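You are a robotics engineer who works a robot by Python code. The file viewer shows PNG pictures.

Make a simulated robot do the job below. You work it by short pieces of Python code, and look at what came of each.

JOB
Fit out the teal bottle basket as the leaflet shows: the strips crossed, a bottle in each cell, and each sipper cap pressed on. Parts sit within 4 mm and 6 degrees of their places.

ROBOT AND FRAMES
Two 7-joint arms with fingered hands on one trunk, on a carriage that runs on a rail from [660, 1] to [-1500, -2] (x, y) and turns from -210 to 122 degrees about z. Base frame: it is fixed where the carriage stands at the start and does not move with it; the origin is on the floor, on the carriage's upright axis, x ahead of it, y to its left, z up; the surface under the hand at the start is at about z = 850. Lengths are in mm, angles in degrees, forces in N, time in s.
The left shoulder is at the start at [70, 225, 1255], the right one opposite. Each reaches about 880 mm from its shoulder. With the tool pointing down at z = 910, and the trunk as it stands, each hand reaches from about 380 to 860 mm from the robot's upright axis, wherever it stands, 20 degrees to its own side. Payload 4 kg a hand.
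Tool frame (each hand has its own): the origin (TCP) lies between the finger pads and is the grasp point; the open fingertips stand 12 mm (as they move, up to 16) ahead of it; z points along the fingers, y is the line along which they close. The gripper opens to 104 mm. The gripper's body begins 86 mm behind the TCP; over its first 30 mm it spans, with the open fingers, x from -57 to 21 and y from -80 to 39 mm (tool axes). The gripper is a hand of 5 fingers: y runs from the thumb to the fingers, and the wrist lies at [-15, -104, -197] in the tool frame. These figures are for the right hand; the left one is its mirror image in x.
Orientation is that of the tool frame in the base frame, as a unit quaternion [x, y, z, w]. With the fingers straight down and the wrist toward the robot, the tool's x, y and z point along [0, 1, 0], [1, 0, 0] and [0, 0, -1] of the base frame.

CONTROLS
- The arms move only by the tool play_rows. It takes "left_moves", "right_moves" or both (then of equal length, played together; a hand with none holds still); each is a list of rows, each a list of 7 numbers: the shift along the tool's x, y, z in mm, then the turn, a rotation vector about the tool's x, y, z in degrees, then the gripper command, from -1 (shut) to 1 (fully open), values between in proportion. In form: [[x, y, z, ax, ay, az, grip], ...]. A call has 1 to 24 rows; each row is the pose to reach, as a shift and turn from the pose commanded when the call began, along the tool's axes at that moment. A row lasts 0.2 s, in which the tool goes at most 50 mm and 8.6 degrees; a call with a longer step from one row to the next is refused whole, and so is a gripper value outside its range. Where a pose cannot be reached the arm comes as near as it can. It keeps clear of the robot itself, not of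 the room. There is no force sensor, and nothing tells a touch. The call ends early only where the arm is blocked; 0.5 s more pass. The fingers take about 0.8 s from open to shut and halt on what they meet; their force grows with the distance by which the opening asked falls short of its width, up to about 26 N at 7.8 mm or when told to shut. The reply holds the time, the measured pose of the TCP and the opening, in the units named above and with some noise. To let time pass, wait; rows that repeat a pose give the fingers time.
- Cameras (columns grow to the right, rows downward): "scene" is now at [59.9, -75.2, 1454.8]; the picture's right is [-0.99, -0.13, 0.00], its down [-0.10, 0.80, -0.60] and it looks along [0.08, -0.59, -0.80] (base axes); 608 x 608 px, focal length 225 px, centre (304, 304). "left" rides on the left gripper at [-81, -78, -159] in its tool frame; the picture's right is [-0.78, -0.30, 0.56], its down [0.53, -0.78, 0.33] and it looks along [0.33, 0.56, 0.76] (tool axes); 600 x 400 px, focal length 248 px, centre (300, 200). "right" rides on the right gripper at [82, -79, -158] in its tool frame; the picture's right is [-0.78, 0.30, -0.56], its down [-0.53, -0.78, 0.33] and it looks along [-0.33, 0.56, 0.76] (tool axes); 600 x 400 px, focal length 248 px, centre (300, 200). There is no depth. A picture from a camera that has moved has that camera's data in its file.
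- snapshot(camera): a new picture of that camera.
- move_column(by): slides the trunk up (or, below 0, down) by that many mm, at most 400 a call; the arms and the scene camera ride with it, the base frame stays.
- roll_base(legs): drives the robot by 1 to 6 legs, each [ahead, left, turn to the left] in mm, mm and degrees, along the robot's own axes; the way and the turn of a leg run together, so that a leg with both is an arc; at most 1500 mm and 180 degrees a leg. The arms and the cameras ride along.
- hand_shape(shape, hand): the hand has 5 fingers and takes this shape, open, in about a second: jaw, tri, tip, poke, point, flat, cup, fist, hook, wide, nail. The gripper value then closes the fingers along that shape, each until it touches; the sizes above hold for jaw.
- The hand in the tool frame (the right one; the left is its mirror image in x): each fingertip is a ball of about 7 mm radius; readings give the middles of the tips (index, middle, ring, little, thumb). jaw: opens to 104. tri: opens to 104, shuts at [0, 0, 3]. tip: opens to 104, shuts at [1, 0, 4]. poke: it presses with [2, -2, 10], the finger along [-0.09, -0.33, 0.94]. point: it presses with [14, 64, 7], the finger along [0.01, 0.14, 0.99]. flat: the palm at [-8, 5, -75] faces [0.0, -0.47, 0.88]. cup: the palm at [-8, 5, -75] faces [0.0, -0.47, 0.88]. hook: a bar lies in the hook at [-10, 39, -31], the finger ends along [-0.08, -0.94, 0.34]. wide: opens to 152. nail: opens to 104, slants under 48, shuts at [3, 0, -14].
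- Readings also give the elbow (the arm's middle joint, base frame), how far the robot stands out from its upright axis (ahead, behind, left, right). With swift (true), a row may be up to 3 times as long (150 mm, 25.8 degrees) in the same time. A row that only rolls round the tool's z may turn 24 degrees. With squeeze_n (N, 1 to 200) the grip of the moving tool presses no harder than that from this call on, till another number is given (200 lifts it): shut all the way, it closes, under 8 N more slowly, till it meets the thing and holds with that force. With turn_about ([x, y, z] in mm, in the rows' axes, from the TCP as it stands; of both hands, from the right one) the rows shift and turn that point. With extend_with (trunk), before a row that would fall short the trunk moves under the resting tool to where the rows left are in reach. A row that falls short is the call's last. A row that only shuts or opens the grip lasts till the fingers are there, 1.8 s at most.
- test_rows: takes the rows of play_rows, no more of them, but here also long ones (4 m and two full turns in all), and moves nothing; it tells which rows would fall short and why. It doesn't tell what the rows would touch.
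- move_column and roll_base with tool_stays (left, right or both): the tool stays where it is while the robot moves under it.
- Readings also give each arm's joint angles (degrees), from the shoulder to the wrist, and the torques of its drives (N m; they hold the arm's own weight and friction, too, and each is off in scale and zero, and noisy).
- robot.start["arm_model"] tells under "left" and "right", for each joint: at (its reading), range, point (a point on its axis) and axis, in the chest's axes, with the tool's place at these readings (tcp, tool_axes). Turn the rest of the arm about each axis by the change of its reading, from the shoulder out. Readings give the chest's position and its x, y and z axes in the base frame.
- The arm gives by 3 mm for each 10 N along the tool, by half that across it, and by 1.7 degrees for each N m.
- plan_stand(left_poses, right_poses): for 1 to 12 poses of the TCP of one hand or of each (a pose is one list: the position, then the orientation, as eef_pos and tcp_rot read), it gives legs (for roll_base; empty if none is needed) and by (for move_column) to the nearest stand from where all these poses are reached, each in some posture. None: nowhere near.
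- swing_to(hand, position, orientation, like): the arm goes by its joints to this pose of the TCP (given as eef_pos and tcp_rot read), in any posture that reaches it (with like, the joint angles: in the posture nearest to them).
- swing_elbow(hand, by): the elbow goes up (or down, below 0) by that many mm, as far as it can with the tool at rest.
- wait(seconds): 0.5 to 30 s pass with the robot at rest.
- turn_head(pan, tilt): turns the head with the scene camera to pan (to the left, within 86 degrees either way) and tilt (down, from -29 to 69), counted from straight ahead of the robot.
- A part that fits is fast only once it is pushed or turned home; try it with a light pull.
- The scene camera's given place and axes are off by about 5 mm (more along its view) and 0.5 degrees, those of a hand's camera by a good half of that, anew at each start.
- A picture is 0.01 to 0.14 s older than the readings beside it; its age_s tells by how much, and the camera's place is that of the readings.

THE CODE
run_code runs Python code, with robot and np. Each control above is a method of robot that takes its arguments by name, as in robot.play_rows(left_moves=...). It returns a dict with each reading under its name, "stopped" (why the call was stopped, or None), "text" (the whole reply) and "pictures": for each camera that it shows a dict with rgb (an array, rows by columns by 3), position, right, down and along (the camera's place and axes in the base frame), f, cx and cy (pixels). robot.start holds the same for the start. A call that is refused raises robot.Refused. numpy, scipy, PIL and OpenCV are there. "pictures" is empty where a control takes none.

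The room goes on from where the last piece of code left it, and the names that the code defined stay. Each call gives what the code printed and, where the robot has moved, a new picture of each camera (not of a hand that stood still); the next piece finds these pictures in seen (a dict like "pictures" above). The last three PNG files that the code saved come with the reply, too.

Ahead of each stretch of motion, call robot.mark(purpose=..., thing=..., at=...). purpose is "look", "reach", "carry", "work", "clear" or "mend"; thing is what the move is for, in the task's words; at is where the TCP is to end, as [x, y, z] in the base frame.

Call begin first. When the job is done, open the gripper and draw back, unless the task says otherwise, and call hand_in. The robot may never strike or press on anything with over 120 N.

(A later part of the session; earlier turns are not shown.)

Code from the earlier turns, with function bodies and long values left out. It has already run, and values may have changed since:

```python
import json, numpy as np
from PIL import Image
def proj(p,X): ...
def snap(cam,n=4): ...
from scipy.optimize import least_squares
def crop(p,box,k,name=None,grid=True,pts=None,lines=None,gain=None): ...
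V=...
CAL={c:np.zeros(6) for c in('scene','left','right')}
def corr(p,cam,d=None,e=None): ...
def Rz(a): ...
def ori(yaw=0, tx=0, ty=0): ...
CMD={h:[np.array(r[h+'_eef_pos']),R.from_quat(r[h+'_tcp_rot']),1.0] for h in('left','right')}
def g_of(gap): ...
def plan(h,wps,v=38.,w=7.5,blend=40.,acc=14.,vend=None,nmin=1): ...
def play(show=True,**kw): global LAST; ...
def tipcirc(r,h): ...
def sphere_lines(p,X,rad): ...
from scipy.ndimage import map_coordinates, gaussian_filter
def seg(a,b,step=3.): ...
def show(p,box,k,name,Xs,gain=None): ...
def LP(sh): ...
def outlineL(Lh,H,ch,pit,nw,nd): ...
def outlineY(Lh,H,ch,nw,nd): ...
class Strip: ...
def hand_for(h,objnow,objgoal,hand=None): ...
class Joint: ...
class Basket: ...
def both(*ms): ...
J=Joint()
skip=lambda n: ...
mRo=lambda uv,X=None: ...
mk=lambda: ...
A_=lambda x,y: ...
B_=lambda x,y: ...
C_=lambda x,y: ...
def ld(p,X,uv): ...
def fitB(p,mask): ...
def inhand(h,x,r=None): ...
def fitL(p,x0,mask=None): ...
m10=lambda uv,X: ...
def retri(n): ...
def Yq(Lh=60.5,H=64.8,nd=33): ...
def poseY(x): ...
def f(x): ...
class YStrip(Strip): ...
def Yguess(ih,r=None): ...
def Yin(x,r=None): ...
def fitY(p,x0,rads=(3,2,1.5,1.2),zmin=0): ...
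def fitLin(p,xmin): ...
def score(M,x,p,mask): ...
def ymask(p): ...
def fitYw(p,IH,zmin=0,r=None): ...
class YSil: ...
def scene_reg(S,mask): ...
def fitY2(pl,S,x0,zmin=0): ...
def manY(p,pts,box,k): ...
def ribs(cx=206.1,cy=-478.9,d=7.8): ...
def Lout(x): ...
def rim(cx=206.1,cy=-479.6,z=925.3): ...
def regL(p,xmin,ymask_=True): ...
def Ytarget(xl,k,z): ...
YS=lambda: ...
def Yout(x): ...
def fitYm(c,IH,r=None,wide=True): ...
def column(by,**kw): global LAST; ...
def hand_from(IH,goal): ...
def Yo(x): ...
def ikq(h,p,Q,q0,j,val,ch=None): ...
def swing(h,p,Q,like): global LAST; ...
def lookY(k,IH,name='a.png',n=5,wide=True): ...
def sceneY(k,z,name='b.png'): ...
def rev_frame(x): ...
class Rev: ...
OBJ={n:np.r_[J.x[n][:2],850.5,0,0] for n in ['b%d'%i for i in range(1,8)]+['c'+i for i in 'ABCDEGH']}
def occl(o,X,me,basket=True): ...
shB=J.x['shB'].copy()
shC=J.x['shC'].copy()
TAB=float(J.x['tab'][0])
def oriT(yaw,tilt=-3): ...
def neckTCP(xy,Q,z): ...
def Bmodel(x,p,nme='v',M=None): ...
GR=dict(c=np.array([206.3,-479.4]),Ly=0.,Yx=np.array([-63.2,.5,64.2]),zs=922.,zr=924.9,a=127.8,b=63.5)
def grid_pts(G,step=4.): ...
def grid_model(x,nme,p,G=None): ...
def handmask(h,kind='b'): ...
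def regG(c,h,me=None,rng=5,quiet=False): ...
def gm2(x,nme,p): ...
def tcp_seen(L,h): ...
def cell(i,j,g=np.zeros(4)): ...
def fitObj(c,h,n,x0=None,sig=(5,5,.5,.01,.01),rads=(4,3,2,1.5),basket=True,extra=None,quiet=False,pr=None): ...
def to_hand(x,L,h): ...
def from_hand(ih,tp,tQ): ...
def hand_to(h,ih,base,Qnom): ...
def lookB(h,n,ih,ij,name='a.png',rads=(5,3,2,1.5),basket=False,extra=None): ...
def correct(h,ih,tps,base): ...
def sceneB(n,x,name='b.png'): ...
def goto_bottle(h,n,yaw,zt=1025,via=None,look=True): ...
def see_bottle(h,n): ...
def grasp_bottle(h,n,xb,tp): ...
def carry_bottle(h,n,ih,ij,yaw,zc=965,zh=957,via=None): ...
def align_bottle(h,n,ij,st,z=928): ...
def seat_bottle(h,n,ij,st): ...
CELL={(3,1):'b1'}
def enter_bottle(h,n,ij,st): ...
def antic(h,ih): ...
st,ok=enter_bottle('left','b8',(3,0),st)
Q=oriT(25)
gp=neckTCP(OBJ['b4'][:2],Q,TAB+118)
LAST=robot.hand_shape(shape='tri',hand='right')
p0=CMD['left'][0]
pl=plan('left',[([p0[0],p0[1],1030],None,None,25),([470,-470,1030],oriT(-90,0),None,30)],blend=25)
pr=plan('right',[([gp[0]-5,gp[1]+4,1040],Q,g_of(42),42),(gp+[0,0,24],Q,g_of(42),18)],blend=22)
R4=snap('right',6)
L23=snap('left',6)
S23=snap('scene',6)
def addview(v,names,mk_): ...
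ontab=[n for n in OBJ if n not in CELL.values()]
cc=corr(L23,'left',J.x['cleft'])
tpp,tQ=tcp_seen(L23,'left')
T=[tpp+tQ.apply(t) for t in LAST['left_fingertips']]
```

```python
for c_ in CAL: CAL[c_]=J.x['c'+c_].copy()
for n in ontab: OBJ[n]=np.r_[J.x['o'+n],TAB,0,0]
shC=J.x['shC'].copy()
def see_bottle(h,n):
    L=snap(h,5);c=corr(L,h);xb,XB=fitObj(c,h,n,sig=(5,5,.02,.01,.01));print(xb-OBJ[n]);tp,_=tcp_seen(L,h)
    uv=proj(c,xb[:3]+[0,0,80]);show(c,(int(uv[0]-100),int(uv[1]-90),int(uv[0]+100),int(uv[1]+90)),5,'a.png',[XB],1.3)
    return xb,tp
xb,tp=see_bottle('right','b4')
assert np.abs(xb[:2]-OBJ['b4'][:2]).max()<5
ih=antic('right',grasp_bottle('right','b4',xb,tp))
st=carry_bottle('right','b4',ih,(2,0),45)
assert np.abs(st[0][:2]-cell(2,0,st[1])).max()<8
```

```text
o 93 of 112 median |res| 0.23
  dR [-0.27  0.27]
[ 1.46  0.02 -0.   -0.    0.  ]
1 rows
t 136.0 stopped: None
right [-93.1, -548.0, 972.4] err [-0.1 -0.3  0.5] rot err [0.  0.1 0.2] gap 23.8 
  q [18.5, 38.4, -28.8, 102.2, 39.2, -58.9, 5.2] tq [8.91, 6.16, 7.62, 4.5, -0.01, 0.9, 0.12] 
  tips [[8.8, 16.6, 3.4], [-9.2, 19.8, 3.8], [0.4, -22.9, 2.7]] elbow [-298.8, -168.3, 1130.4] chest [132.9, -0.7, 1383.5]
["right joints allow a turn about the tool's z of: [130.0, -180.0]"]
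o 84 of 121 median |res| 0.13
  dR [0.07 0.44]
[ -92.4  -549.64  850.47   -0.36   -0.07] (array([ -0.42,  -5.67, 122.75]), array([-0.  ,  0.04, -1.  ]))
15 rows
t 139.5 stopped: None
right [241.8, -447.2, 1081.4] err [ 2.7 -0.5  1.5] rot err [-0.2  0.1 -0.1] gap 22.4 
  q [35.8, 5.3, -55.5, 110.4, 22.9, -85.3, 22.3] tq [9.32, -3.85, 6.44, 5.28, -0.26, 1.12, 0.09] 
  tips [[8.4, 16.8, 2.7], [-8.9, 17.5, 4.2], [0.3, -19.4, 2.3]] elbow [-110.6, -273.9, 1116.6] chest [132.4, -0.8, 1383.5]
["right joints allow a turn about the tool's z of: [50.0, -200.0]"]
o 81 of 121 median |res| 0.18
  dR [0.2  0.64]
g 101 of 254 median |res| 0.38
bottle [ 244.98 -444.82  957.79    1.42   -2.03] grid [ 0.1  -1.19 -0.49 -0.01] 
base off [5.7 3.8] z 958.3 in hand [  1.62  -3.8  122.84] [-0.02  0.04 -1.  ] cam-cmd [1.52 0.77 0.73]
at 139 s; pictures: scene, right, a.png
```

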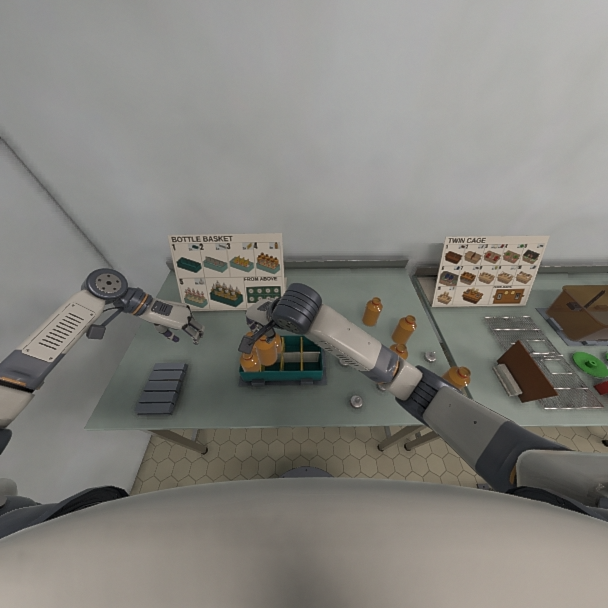

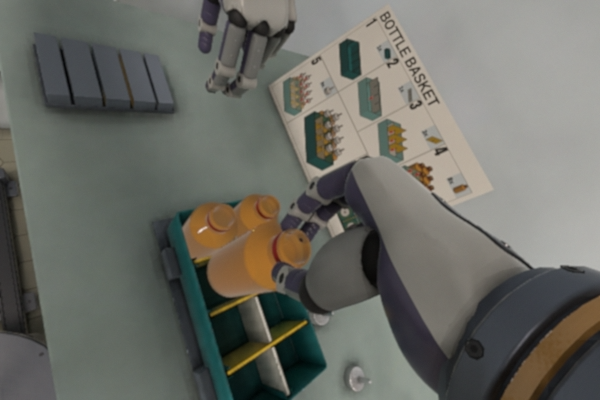

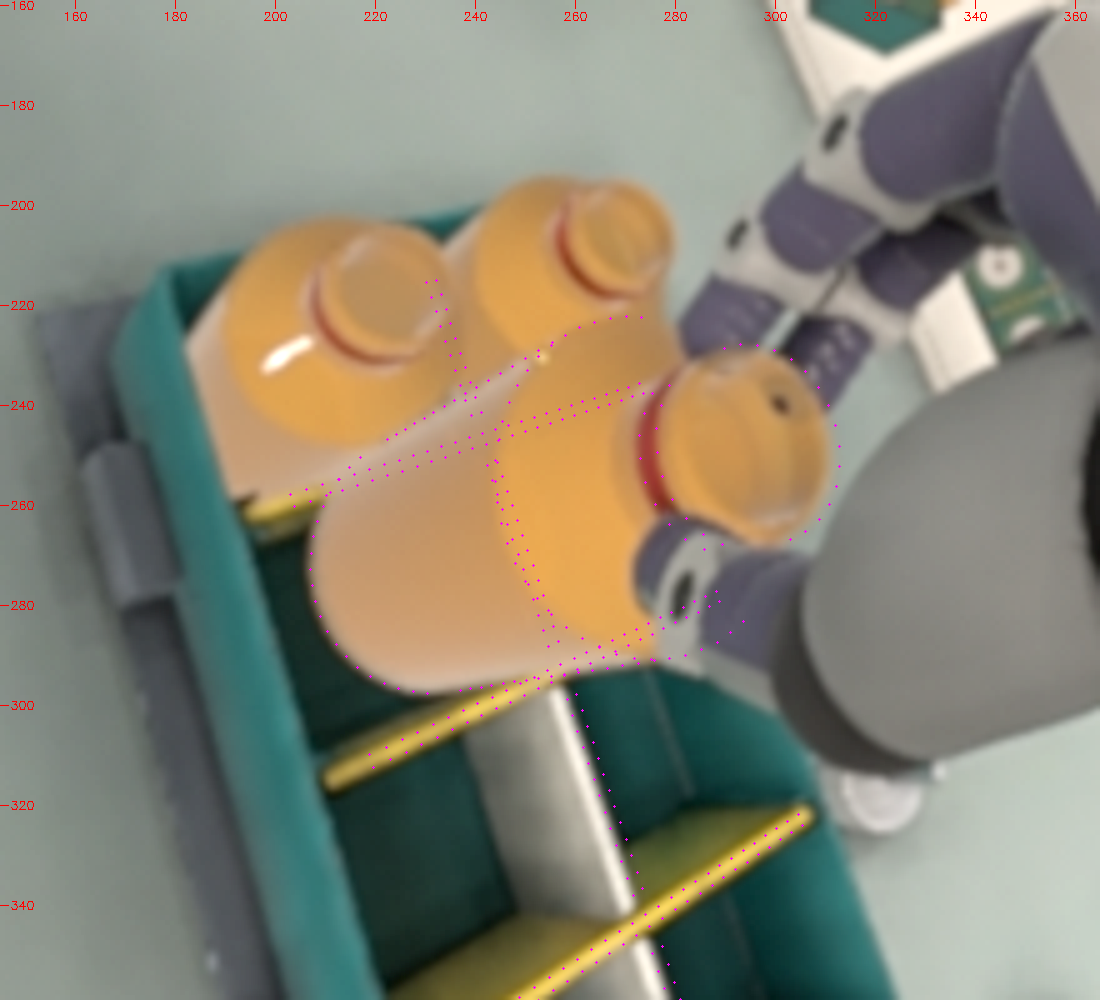

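```python
import inspect
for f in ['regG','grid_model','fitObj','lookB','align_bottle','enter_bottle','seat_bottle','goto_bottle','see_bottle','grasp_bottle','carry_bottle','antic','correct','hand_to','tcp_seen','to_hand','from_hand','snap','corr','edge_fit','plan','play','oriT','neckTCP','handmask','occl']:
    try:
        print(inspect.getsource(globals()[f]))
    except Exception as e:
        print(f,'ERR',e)
```

```text
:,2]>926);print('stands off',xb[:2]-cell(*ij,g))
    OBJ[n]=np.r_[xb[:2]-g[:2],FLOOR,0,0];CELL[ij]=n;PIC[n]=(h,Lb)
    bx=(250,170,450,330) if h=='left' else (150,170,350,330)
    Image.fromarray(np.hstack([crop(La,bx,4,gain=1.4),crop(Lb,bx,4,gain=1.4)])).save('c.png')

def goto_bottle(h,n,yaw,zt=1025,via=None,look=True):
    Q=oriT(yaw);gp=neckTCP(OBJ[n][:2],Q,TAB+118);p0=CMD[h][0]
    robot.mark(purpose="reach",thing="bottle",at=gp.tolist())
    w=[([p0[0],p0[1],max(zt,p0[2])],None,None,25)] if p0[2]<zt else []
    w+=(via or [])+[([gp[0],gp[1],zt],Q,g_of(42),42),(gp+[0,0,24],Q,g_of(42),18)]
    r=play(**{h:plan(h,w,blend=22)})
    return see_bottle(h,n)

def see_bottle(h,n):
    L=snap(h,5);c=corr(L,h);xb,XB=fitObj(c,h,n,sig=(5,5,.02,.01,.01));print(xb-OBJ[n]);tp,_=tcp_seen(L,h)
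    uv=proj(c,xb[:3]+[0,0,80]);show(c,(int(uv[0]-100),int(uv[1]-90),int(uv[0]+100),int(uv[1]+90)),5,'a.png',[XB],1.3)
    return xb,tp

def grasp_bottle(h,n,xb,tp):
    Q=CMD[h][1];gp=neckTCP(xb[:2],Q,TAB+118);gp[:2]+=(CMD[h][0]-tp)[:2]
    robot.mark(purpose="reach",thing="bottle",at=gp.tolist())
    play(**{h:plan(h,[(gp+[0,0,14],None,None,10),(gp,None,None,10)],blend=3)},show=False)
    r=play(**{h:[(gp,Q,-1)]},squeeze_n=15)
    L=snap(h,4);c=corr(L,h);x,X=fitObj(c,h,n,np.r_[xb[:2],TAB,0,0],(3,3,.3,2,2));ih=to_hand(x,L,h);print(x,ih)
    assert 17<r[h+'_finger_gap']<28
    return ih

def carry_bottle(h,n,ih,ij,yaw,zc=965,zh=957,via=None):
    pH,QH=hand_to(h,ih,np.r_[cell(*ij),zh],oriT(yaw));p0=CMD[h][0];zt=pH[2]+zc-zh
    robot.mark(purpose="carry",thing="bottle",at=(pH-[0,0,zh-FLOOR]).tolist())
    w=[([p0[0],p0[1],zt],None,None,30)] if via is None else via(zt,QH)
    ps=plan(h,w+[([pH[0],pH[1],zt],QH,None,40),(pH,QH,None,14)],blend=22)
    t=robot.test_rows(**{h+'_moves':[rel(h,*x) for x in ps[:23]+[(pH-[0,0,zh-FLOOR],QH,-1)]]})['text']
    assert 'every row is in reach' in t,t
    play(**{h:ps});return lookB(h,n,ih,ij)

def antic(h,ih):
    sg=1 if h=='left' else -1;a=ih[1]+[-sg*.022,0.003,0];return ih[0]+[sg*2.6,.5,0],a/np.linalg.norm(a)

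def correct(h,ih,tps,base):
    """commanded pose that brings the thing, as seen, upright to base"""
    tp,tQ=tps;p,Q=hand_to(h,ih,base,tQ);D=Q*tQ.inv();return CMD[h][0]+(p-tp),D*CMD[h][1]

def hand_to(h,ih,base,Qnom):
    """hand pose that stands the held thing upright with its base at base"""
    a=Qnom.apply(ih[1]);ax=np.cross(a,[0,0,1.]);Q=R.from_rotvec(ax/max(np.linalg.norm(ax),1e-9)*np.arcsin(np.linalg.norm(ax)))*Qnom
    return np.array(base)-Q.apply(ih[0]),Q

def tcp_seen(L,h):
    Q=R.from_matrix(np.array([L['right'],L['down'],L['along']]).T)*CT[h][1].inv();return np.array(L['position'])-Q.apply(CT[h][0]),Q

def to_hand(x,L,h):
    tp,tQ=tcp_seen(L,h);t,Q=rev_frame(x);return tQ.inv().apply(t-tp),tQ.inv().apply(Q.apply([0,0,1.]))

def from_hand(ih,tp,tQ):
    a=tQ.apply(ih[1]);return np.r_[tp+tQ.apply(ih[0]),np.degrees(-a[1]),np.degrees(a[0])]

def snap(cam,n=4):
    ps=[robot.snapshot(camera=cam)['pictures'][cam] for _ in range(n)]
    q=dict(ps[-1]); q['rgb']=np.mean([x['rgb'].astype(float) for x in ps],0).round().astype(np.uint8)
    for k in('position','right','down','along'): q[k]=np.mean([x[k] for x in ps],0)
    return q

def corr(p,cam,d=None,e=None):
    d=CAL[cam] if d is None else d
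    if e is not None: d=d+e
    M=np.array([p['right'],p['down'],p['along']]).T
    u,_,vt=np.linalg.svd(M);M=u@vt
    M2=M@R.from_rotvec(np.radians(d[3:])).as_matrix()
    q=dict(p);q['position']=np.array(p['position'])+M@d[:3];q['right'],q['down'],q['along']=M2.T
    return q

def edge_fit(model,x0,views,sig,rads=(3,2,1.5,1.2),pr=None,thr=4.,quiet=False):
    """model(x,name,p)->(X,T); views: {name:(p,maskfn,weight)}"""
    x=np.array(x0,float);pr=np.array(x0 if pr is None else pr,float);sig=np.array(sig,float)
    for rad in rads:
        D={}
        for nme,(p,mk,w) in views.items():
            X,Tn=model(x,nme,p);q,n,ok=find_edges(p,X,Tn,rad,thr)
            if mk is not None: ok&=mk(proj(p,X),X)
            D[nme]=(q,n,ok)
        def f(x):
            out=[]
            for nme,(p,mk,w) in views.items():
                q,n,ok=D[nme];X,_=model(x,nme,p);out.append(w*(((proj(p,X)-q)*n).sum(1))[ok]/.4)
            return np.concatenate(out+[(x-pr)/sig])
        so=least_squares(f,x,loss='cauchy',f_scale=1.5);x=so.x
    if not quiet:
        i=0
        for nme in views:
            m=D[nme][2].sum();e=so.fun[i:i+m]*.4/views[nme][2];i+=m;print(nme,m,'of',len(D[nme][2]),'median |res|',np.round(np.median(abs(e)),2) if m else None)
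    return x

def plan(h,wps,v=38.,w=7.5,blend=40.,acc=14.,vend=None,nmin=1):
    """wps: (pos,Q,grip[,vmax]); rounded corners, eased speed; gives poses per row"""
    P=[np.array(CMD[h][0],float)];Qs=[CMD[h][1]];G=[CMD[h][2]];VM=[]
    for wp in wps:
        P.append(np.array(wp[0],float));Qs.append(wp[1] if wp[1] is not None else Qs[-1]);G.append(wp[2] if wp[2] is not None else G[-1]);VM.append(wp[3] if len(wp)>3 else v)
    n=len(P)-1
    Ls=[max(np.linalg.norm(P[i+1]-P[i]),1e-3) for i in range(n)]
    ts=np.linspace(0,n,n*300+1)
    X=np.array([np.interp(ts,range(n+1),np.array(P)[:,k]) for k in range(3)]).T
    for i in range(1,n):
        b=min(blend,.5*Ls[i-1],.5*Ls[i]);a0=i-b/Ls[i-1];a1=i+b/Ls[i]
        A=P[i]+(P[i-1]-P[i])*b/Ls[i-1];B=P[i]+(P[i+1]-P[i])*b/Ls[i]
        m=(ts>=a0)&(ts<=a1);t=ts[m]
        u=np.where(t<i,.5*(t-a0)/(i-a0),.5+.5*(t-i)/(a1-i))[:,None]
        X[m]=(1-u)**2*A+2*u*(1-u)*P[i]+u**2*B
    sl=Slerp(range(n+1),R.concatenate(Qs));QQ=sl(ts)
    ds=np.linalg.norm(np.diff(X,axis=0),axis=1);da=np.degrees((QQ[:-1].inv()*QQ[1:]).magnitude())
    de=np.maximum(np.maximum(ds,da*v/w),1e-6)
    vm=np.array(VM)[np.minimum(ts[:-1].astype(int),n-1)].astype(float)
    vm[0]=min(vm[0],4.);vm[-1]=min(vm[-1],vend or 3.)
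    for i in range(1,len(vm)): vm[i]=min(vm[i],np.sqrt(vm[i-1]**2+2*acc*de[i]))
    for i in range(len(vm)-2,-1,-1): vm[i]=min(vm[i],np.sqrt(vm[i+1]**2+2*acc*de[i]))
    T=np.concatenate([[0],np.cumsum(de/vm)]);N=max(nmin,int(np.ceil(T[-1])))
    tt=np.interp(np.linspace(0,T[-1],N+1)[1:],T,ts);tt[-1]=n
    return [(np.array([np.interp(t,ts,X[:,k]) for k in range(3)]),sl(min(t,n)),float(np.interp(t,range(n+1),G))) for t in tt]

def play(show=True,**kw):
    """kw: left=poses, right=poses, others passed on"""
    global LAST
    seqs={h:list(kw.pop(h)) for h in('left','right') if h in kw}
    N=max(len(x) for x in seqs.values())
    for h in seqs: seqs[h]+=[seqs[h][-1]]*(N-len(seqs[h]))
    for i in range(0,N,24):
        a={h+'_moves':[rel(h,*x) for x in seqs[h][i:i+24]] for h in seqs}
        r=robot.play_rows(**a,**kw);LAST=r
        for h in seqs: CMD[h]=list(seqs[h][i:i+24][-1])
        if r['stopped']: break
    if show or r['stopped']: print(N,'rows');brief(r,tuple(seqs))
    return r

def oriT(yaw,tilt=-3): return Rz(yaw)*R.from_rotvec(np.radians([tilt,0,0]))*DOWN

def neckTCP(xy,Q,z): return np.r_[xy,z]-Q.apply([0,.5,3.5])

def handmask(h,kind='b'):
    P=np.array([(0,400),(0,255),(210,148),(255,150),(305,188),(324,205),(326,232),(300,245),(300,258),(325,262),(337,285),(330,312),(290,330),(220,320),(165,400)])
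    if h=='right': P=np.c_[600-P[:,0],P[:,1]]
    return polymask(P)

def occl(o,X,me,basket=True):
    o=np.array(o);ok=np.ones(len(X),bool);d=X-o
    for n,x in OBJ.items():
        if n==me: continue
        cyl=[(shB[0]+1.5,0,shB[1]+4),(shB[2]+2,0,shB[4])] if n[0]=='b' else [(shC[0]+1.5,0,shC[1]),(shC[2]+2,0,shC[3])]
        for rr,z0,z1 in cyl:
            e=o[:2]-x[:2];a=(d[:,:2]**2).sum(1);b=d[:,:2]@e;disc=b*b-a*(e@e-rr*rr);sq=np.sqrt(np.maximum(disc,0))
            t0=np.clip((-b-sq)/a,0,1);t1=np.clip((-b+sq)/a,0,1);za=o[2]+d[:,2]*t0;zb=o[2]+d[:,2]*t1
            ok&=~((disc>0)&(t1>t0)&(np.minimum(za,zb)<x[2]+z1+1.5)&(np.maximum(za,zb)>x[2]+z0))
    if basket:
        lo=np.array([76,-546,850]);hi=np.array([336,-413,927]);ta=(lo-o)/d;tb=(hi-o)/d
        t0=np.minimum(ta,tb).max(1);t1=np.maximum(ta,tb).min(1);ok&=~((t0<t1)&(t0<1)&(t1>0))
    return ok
at 139 s; pictures: none, as the robot has not moved
```

```python
LR=snap('right',8);LL=snap('left',8);LS=snap('scene',8)
Image.fromarray(LR['rgb']).resize((1500,1000),Image.BICUBIC).save('a.png')
Image.fromarray(LL['rgb']).resize((1500,1000),Image.BICUBIC).save('b.png')
Image.fromarray(LS['rgb']).resize((1216,1216),Image.BICUBIC).save('c.png')
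print(CAL, GR, st, shB, shC)
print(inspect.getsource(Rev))
```

```text
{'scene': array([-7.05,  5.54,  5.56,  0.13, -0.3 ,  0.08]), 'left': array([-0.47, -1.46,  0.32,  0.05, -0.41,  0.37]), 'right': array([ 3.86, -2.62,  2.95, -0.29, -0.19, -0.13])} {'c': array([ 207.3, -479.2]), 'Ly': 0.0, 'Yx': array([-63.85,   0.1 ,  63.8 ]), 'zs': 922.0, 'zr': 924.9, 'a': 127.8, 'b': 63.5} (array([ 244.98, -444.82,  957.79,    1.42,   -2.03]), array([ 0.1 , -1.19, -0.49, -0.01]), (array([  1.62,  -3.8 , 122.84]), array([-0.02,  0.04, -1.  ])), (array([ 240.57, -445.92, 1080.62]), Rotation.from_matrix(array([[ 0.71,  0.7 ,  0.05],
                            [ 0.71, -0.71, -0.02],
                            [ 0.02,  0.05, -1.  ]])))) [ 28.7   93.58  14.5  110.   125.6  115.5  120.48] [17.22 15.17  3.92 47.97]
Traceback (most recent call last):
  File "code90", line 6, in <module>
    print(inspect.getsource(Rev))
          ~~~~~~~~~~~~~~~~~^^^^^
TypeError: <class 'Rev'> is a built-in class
at 139 s; pictures: a.png, b.png, c.png
```

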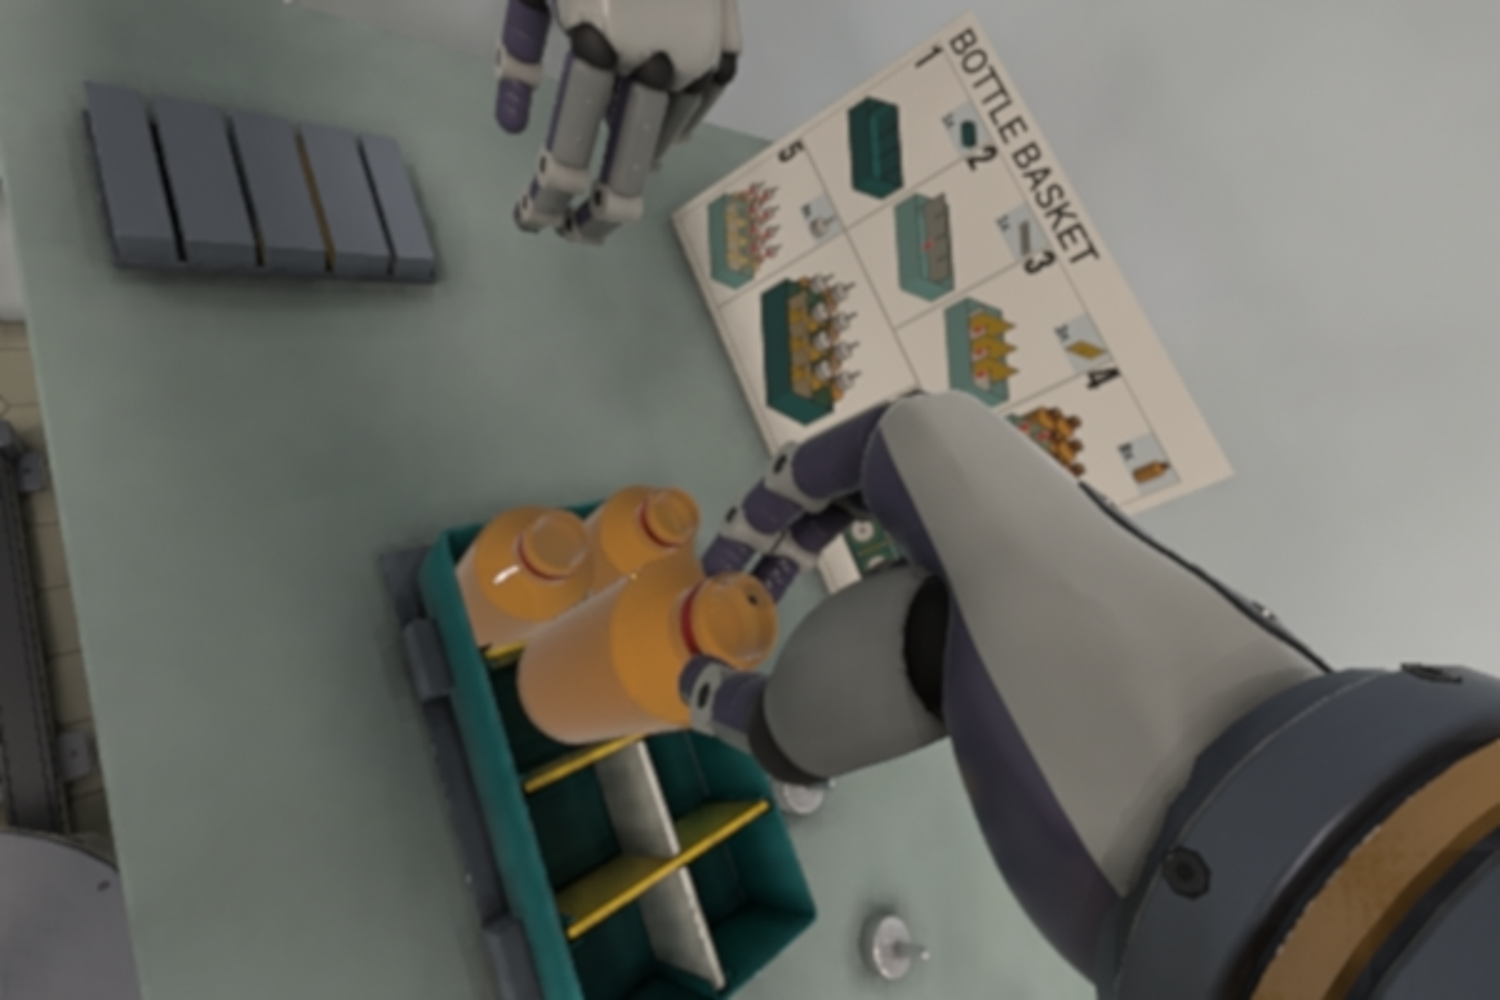

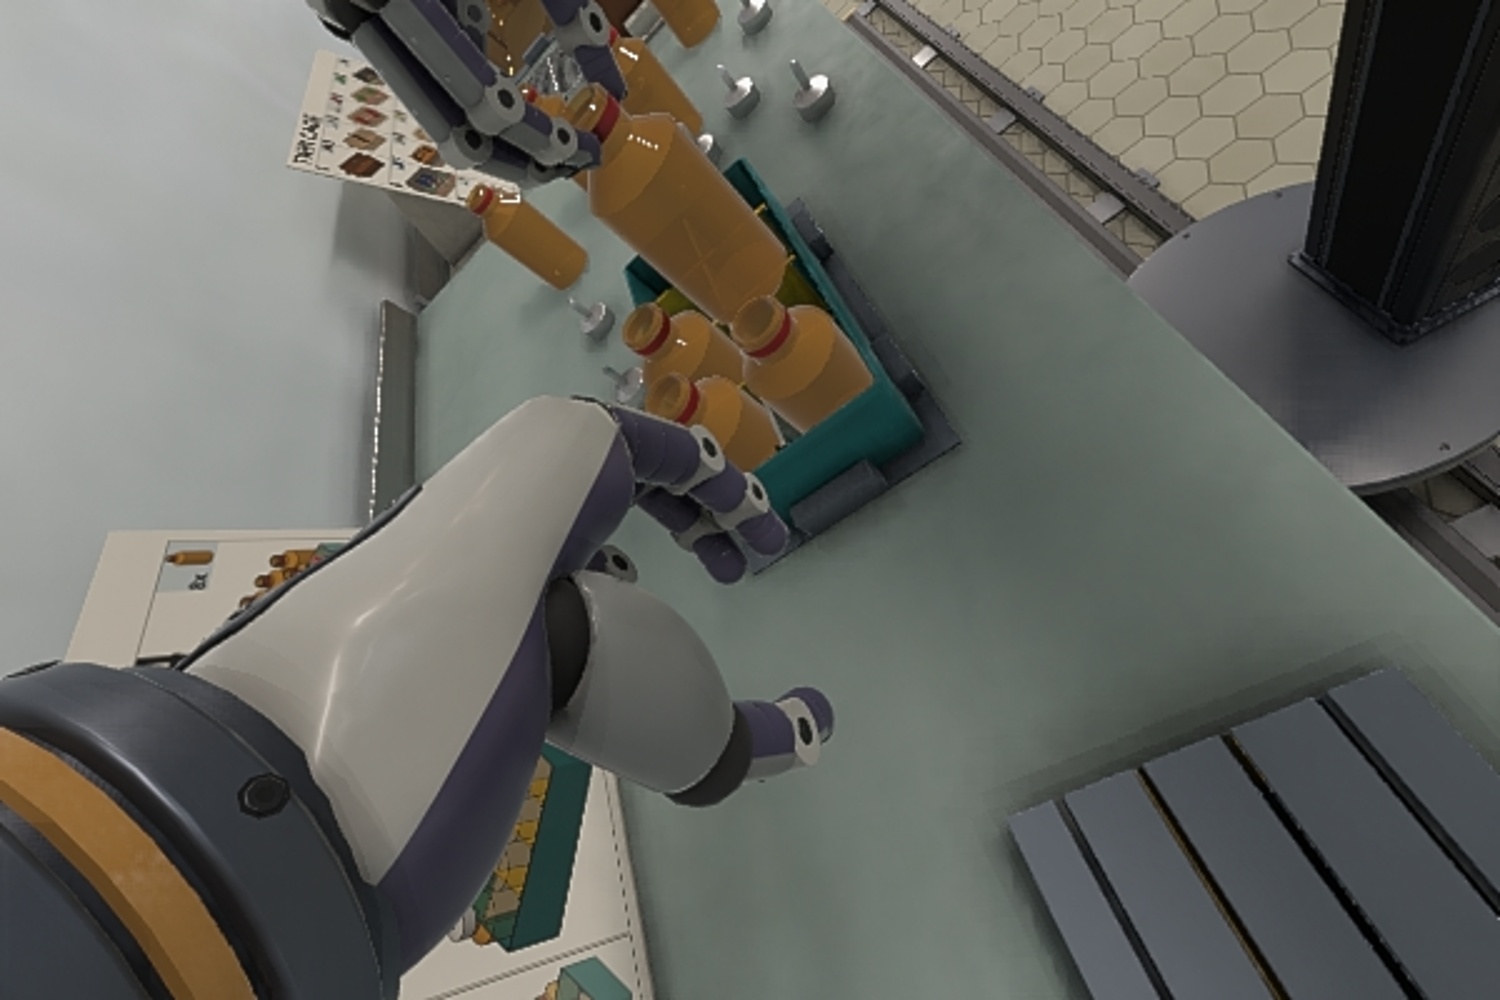

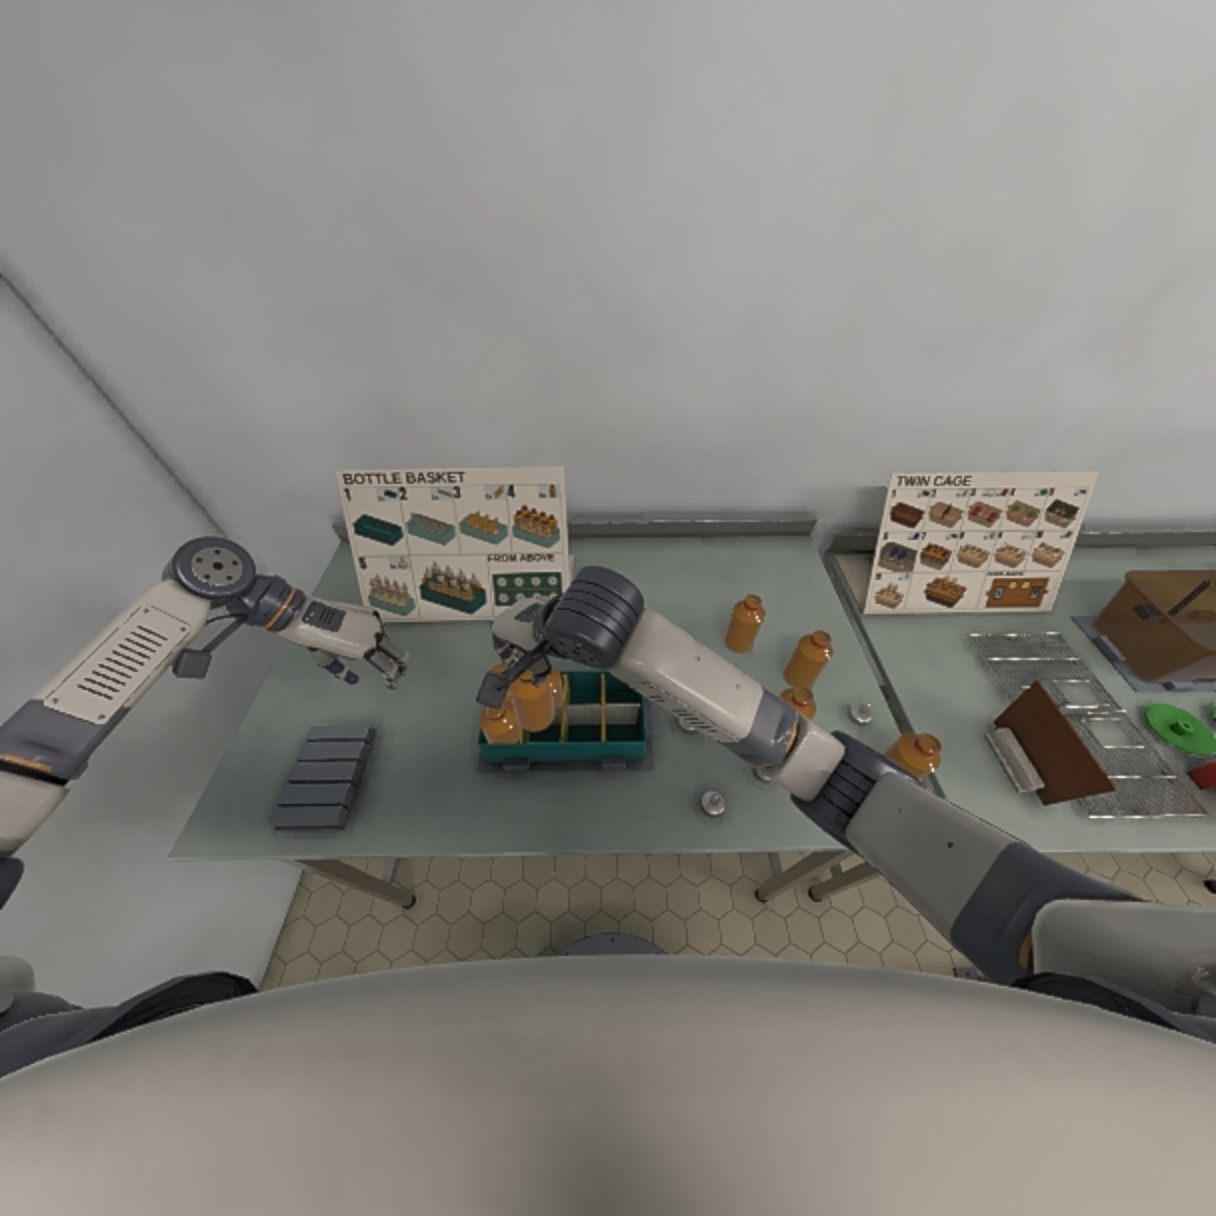

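```python
cR=corr(LR,'right');cL=corr(LL,'left');cS=corr(LS,'scene')
def gridlines(g):
    Q=Rz(g[3]);o=np.r_[GR['c']+g[:2],g[2]];Ls=[]
    Ls.append([[-127,0,922],[127,0,922]])
    for x in GR['Yx']: Ls.append([[x,-62,922],[x,62,922]])
    a,b=GR['a'],GR['b'];Ls.append([[-a,-b,924.9],[a,-b,924.9],[a,b,924.9],[-a,b,924.9],[-a,-b,924.9]])
    return [o+Q.apply(np.array(l,float)) for l in Ls]
crop(cR,(150,180,350,400),6,'a.png',lines=gridlines(np.zeros(4)),gain=1.8)
crop(cR,(150,180,350,400),6,'b.png',gain=1.8)
crop(cL,(220,20,400,220),6,'c.png',lines=gridlines(np.zeros(4)),gain=1.5)
```

```text
at 139 s; pictures: a.png, b.png, c.png
```

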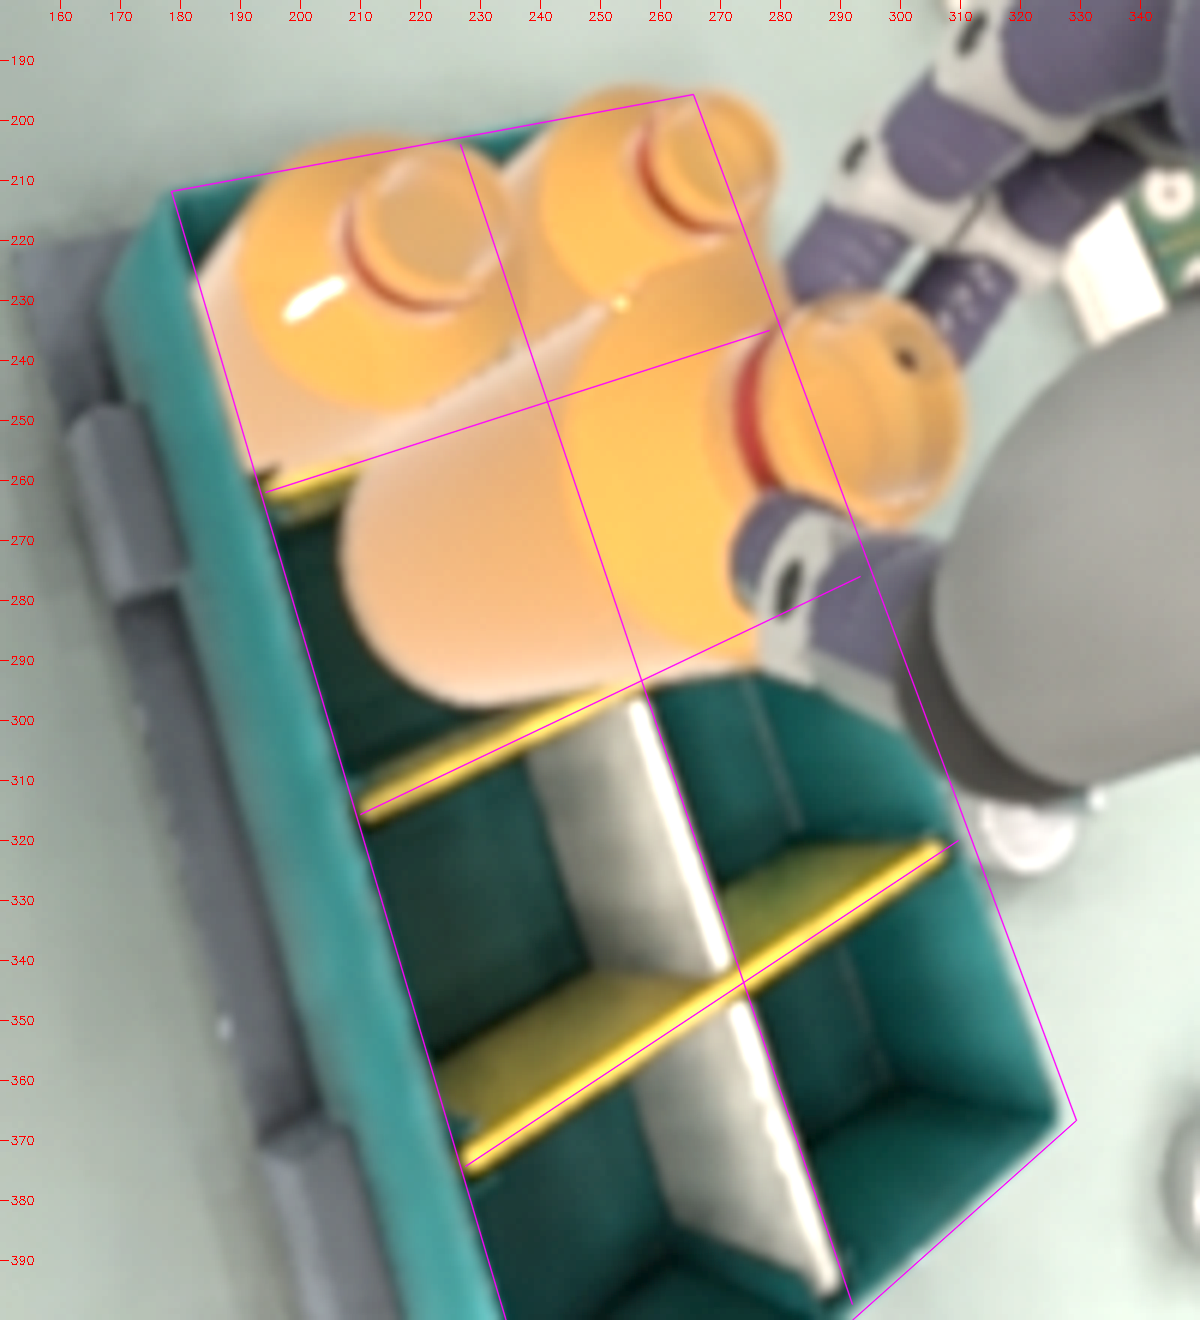

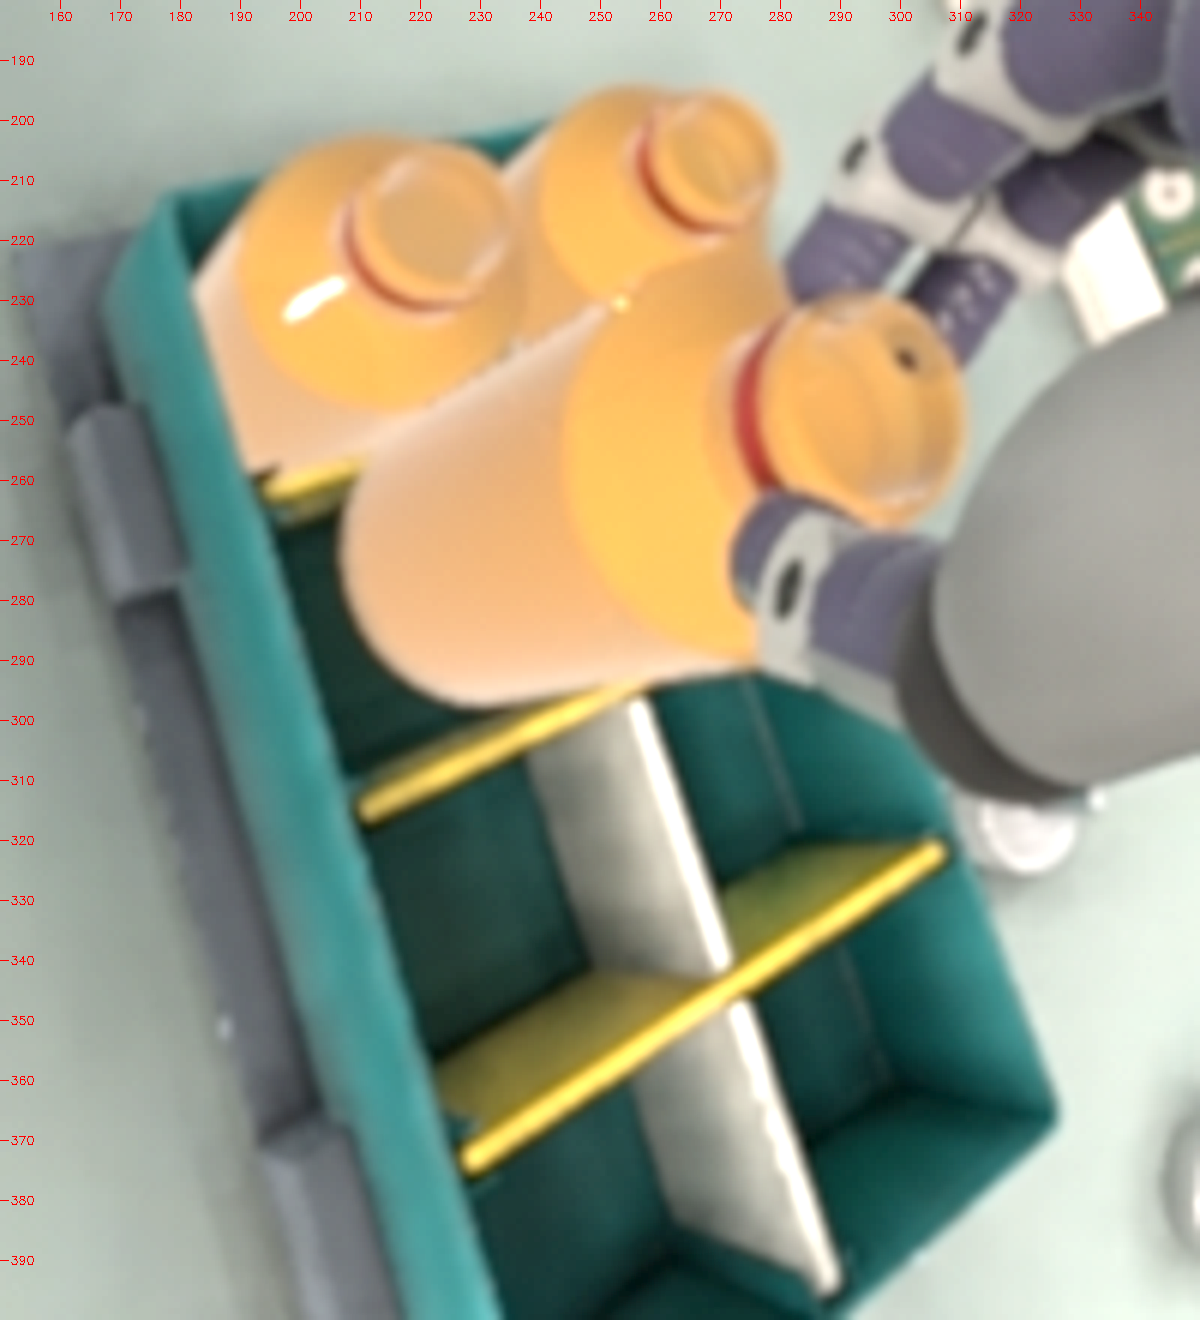

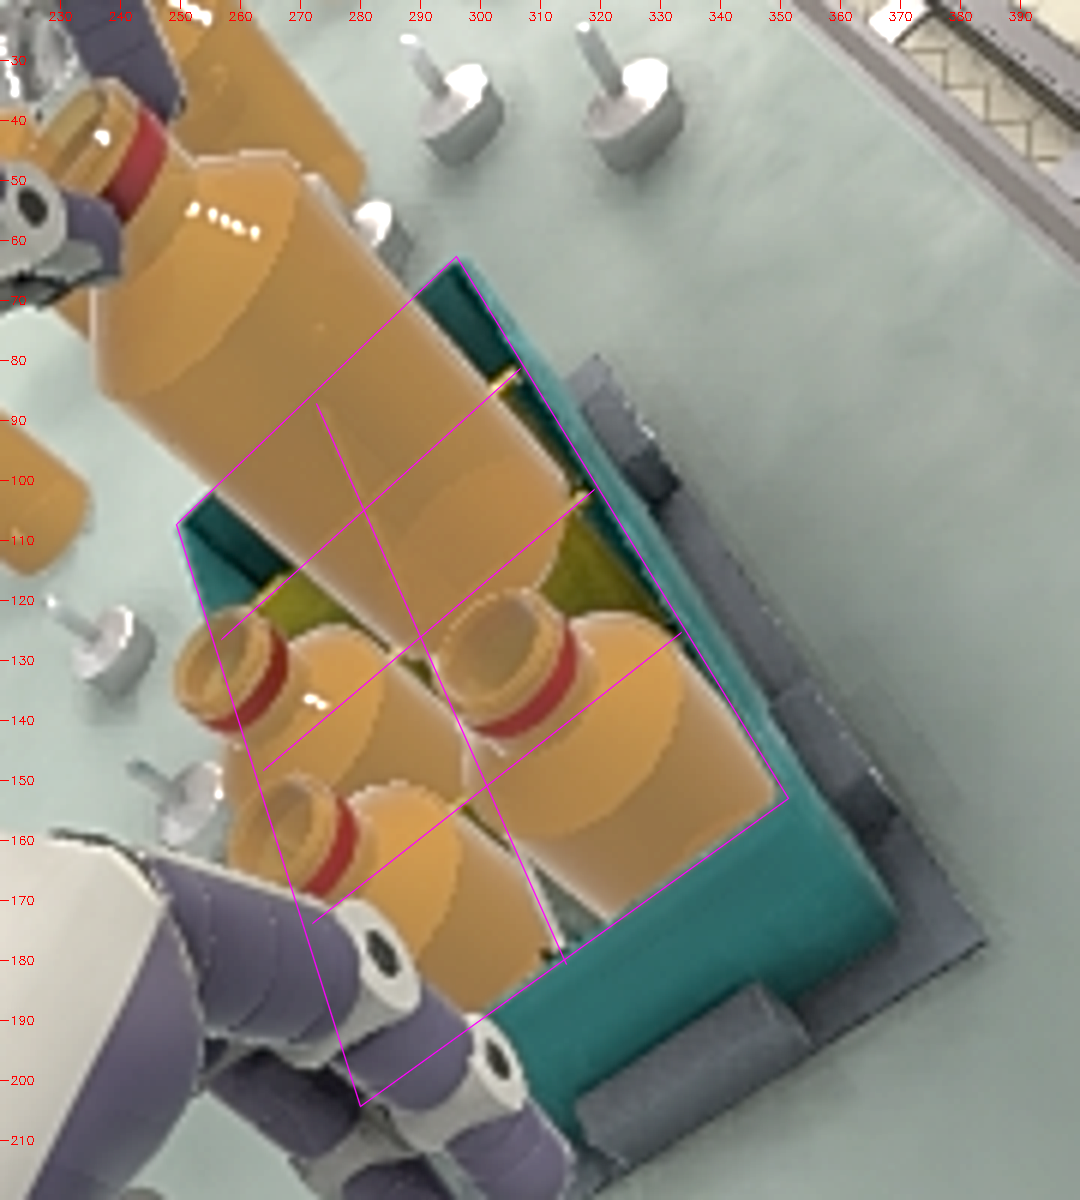

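```python
def ridge_pts(step=4.):
    X=[];T=[];xs=[-117,*GR['Yx'],117]
    for i in range(4):
        x,t=seg([xs[i]+5,0,GR['zs']],[xs[i+1]-5,0,GR['zs']],step);X.append(x);T.append(t)
    for x0 in GR['Yx']:
        x,t=seg([x0,-54,GR['zs']],[x0,54,GR['zs']],step);X.append(x);T.append(t)
    return np.vstack(X),np.vstack(T)
def ridge_model(x):
    X,T=ridge_pts();Q=Rz(x[3]);return np.r_[GR['c']+x[:2],x[2]]+Q.apply(X),Q.apply(T)
def find_ridge(p,X,Tn,rad):
    im=gaussian_filter(p['rgb'][...,:2].astype(float).mean(2),.5);uv=proj(p,X);t=proj(p,X+Tn*.5)-uv;t/=np.linalg.norm(t,axis=1)[:,None];n=np.c_[-t[:,1],t[:,0]]
    s=np.arange(-rad-2,rad+2.01,.125);prof=0
    for o in(-1,0,1):
        Q=uv[:,None]+n[:,None]*s[None,:,None]+t[:,None]*o-.5;prof=prof+map_coordinates(im,[Q[...,1],Q[...,0]],order=3,mode='nearest')/3
    k=12;d2=2*prof[:,k:-k]-prof[:,2*k:]-prof[:,:-2*k];ss=s[k:-k];i=d2.argmax(1);j=np.arange(len(i))
    ok=(d2[j,i]>25)&(i>0)&(i<len(ss)-1)&(uv[:,0]>3)&(uv[:,0]<597)&(uv[:,1]>3)&(uv[:,1]<397)
    return uv+n*ss[i][:,None],n,ok
def regR(c,h,me=None,sig=(4,4,4,.5),quiet=False,x0=np.zeros(4)):
    hm=handmask(h);x=np.array(x0,float)
    for rad in(4,2,1.5):
        X,T=ridge_model(x);q,n,ok=find_ridge(c,X,T,rad);ok&=hm(proj(c,X),X)&occl(c['position'],X,me,False)
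        so=least_squares(lambda x:np.r_[((proj(c,ridge_model(x)[0])-q)*n).sum(1)[ok]/.4,(x-x0)/np.array(sig)],x,loss='cauchy',f_scale=1.5);x=so.x
    if not quiet: print('ridge',ok.sum(),np.median(abs(so.fun[:-4]))*.4,x)
    return x
np.set_printoptions(precision=2,suppress=True)
g1=regR(cR,'right');g2=regR(cR,'right',sig=(4,4,.01,.5))
crop(cR,(150,180,350,400),6,'a.png',lines=gridlines(g1),gain=1.5)
x0=st[0].copy()
xR,XR=fitObj(cR,'right','b4',x0,(4,4,.4,2,2),(3,2,1.5),False);print('R',xR)
xR2,XR2=fitObj(cR,'right','b4',x0,(4,4,5,2,2),(3,2,1.5),False);print('R z free',xR2)
xL,XL=fitObj(cL,'left','b4',x0,(4,4,5,2,2),(4,3,2,1.5),False,extra=lambda uv,X:~((uv[:,0]<242)&(uv[:,1]<70)));print('L',xL)
for n in('b8','b1','b2'):
    for c_,h_ in((cL,'left'),(cR,'right')):
        x,X=fitObj(c_,h_,n,OBJ[n],(4,4,4,.01,.01),(3,2,1.5),False,extra=lambda uv,X:X[:,2]>926,quiet=True);print(n,h_,x-OBJ[n])
show(cL,(220,20,400,220),6,'b.png',[XL],1.4);show(cR,(150,180,350,400),6,'c.png',[XR2],1.2)
```

```text
ridge 65 0.09892277162801918 [-0.08  2.06 -1.32  0.03]
ridge 64 0.11251964641159021 [ 0.22  2.71 -0.    0.1 ]
o 83 of 123 median |res| 0.18
  dR [0.11 0.66]
R [ 245.   -444.71  957.86    1.42   -2.05]
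o 83 of 123 median |res| 0.17
  dR [-0.15  0.61]
R z free [ 244.91 -443.7   960.59    1.16   -2.08]
o 93 of 125 median |res| 0.24
  dR [1.28 0.11]
L [ 236.65 -447.79  953.66    1.16   -3.56]
b8 left [-6.68 -0.47 -3.95 -0.   -0.  ]
b8 right [ 0.16  3.51  2.74  0.   -0.  ]
b1 left [-8.69 -1.07 -7.42  0.   -0.  ]
b1 right [ 2.77  0.5  -6.45  0.    0.  ]
b2 left [-3.1   1.12 -0.41  0.    0.  ]
b2 right [0. 0. 0. 0. 0.]
at 139 s; pictures: a.png, b.png, c.png
```

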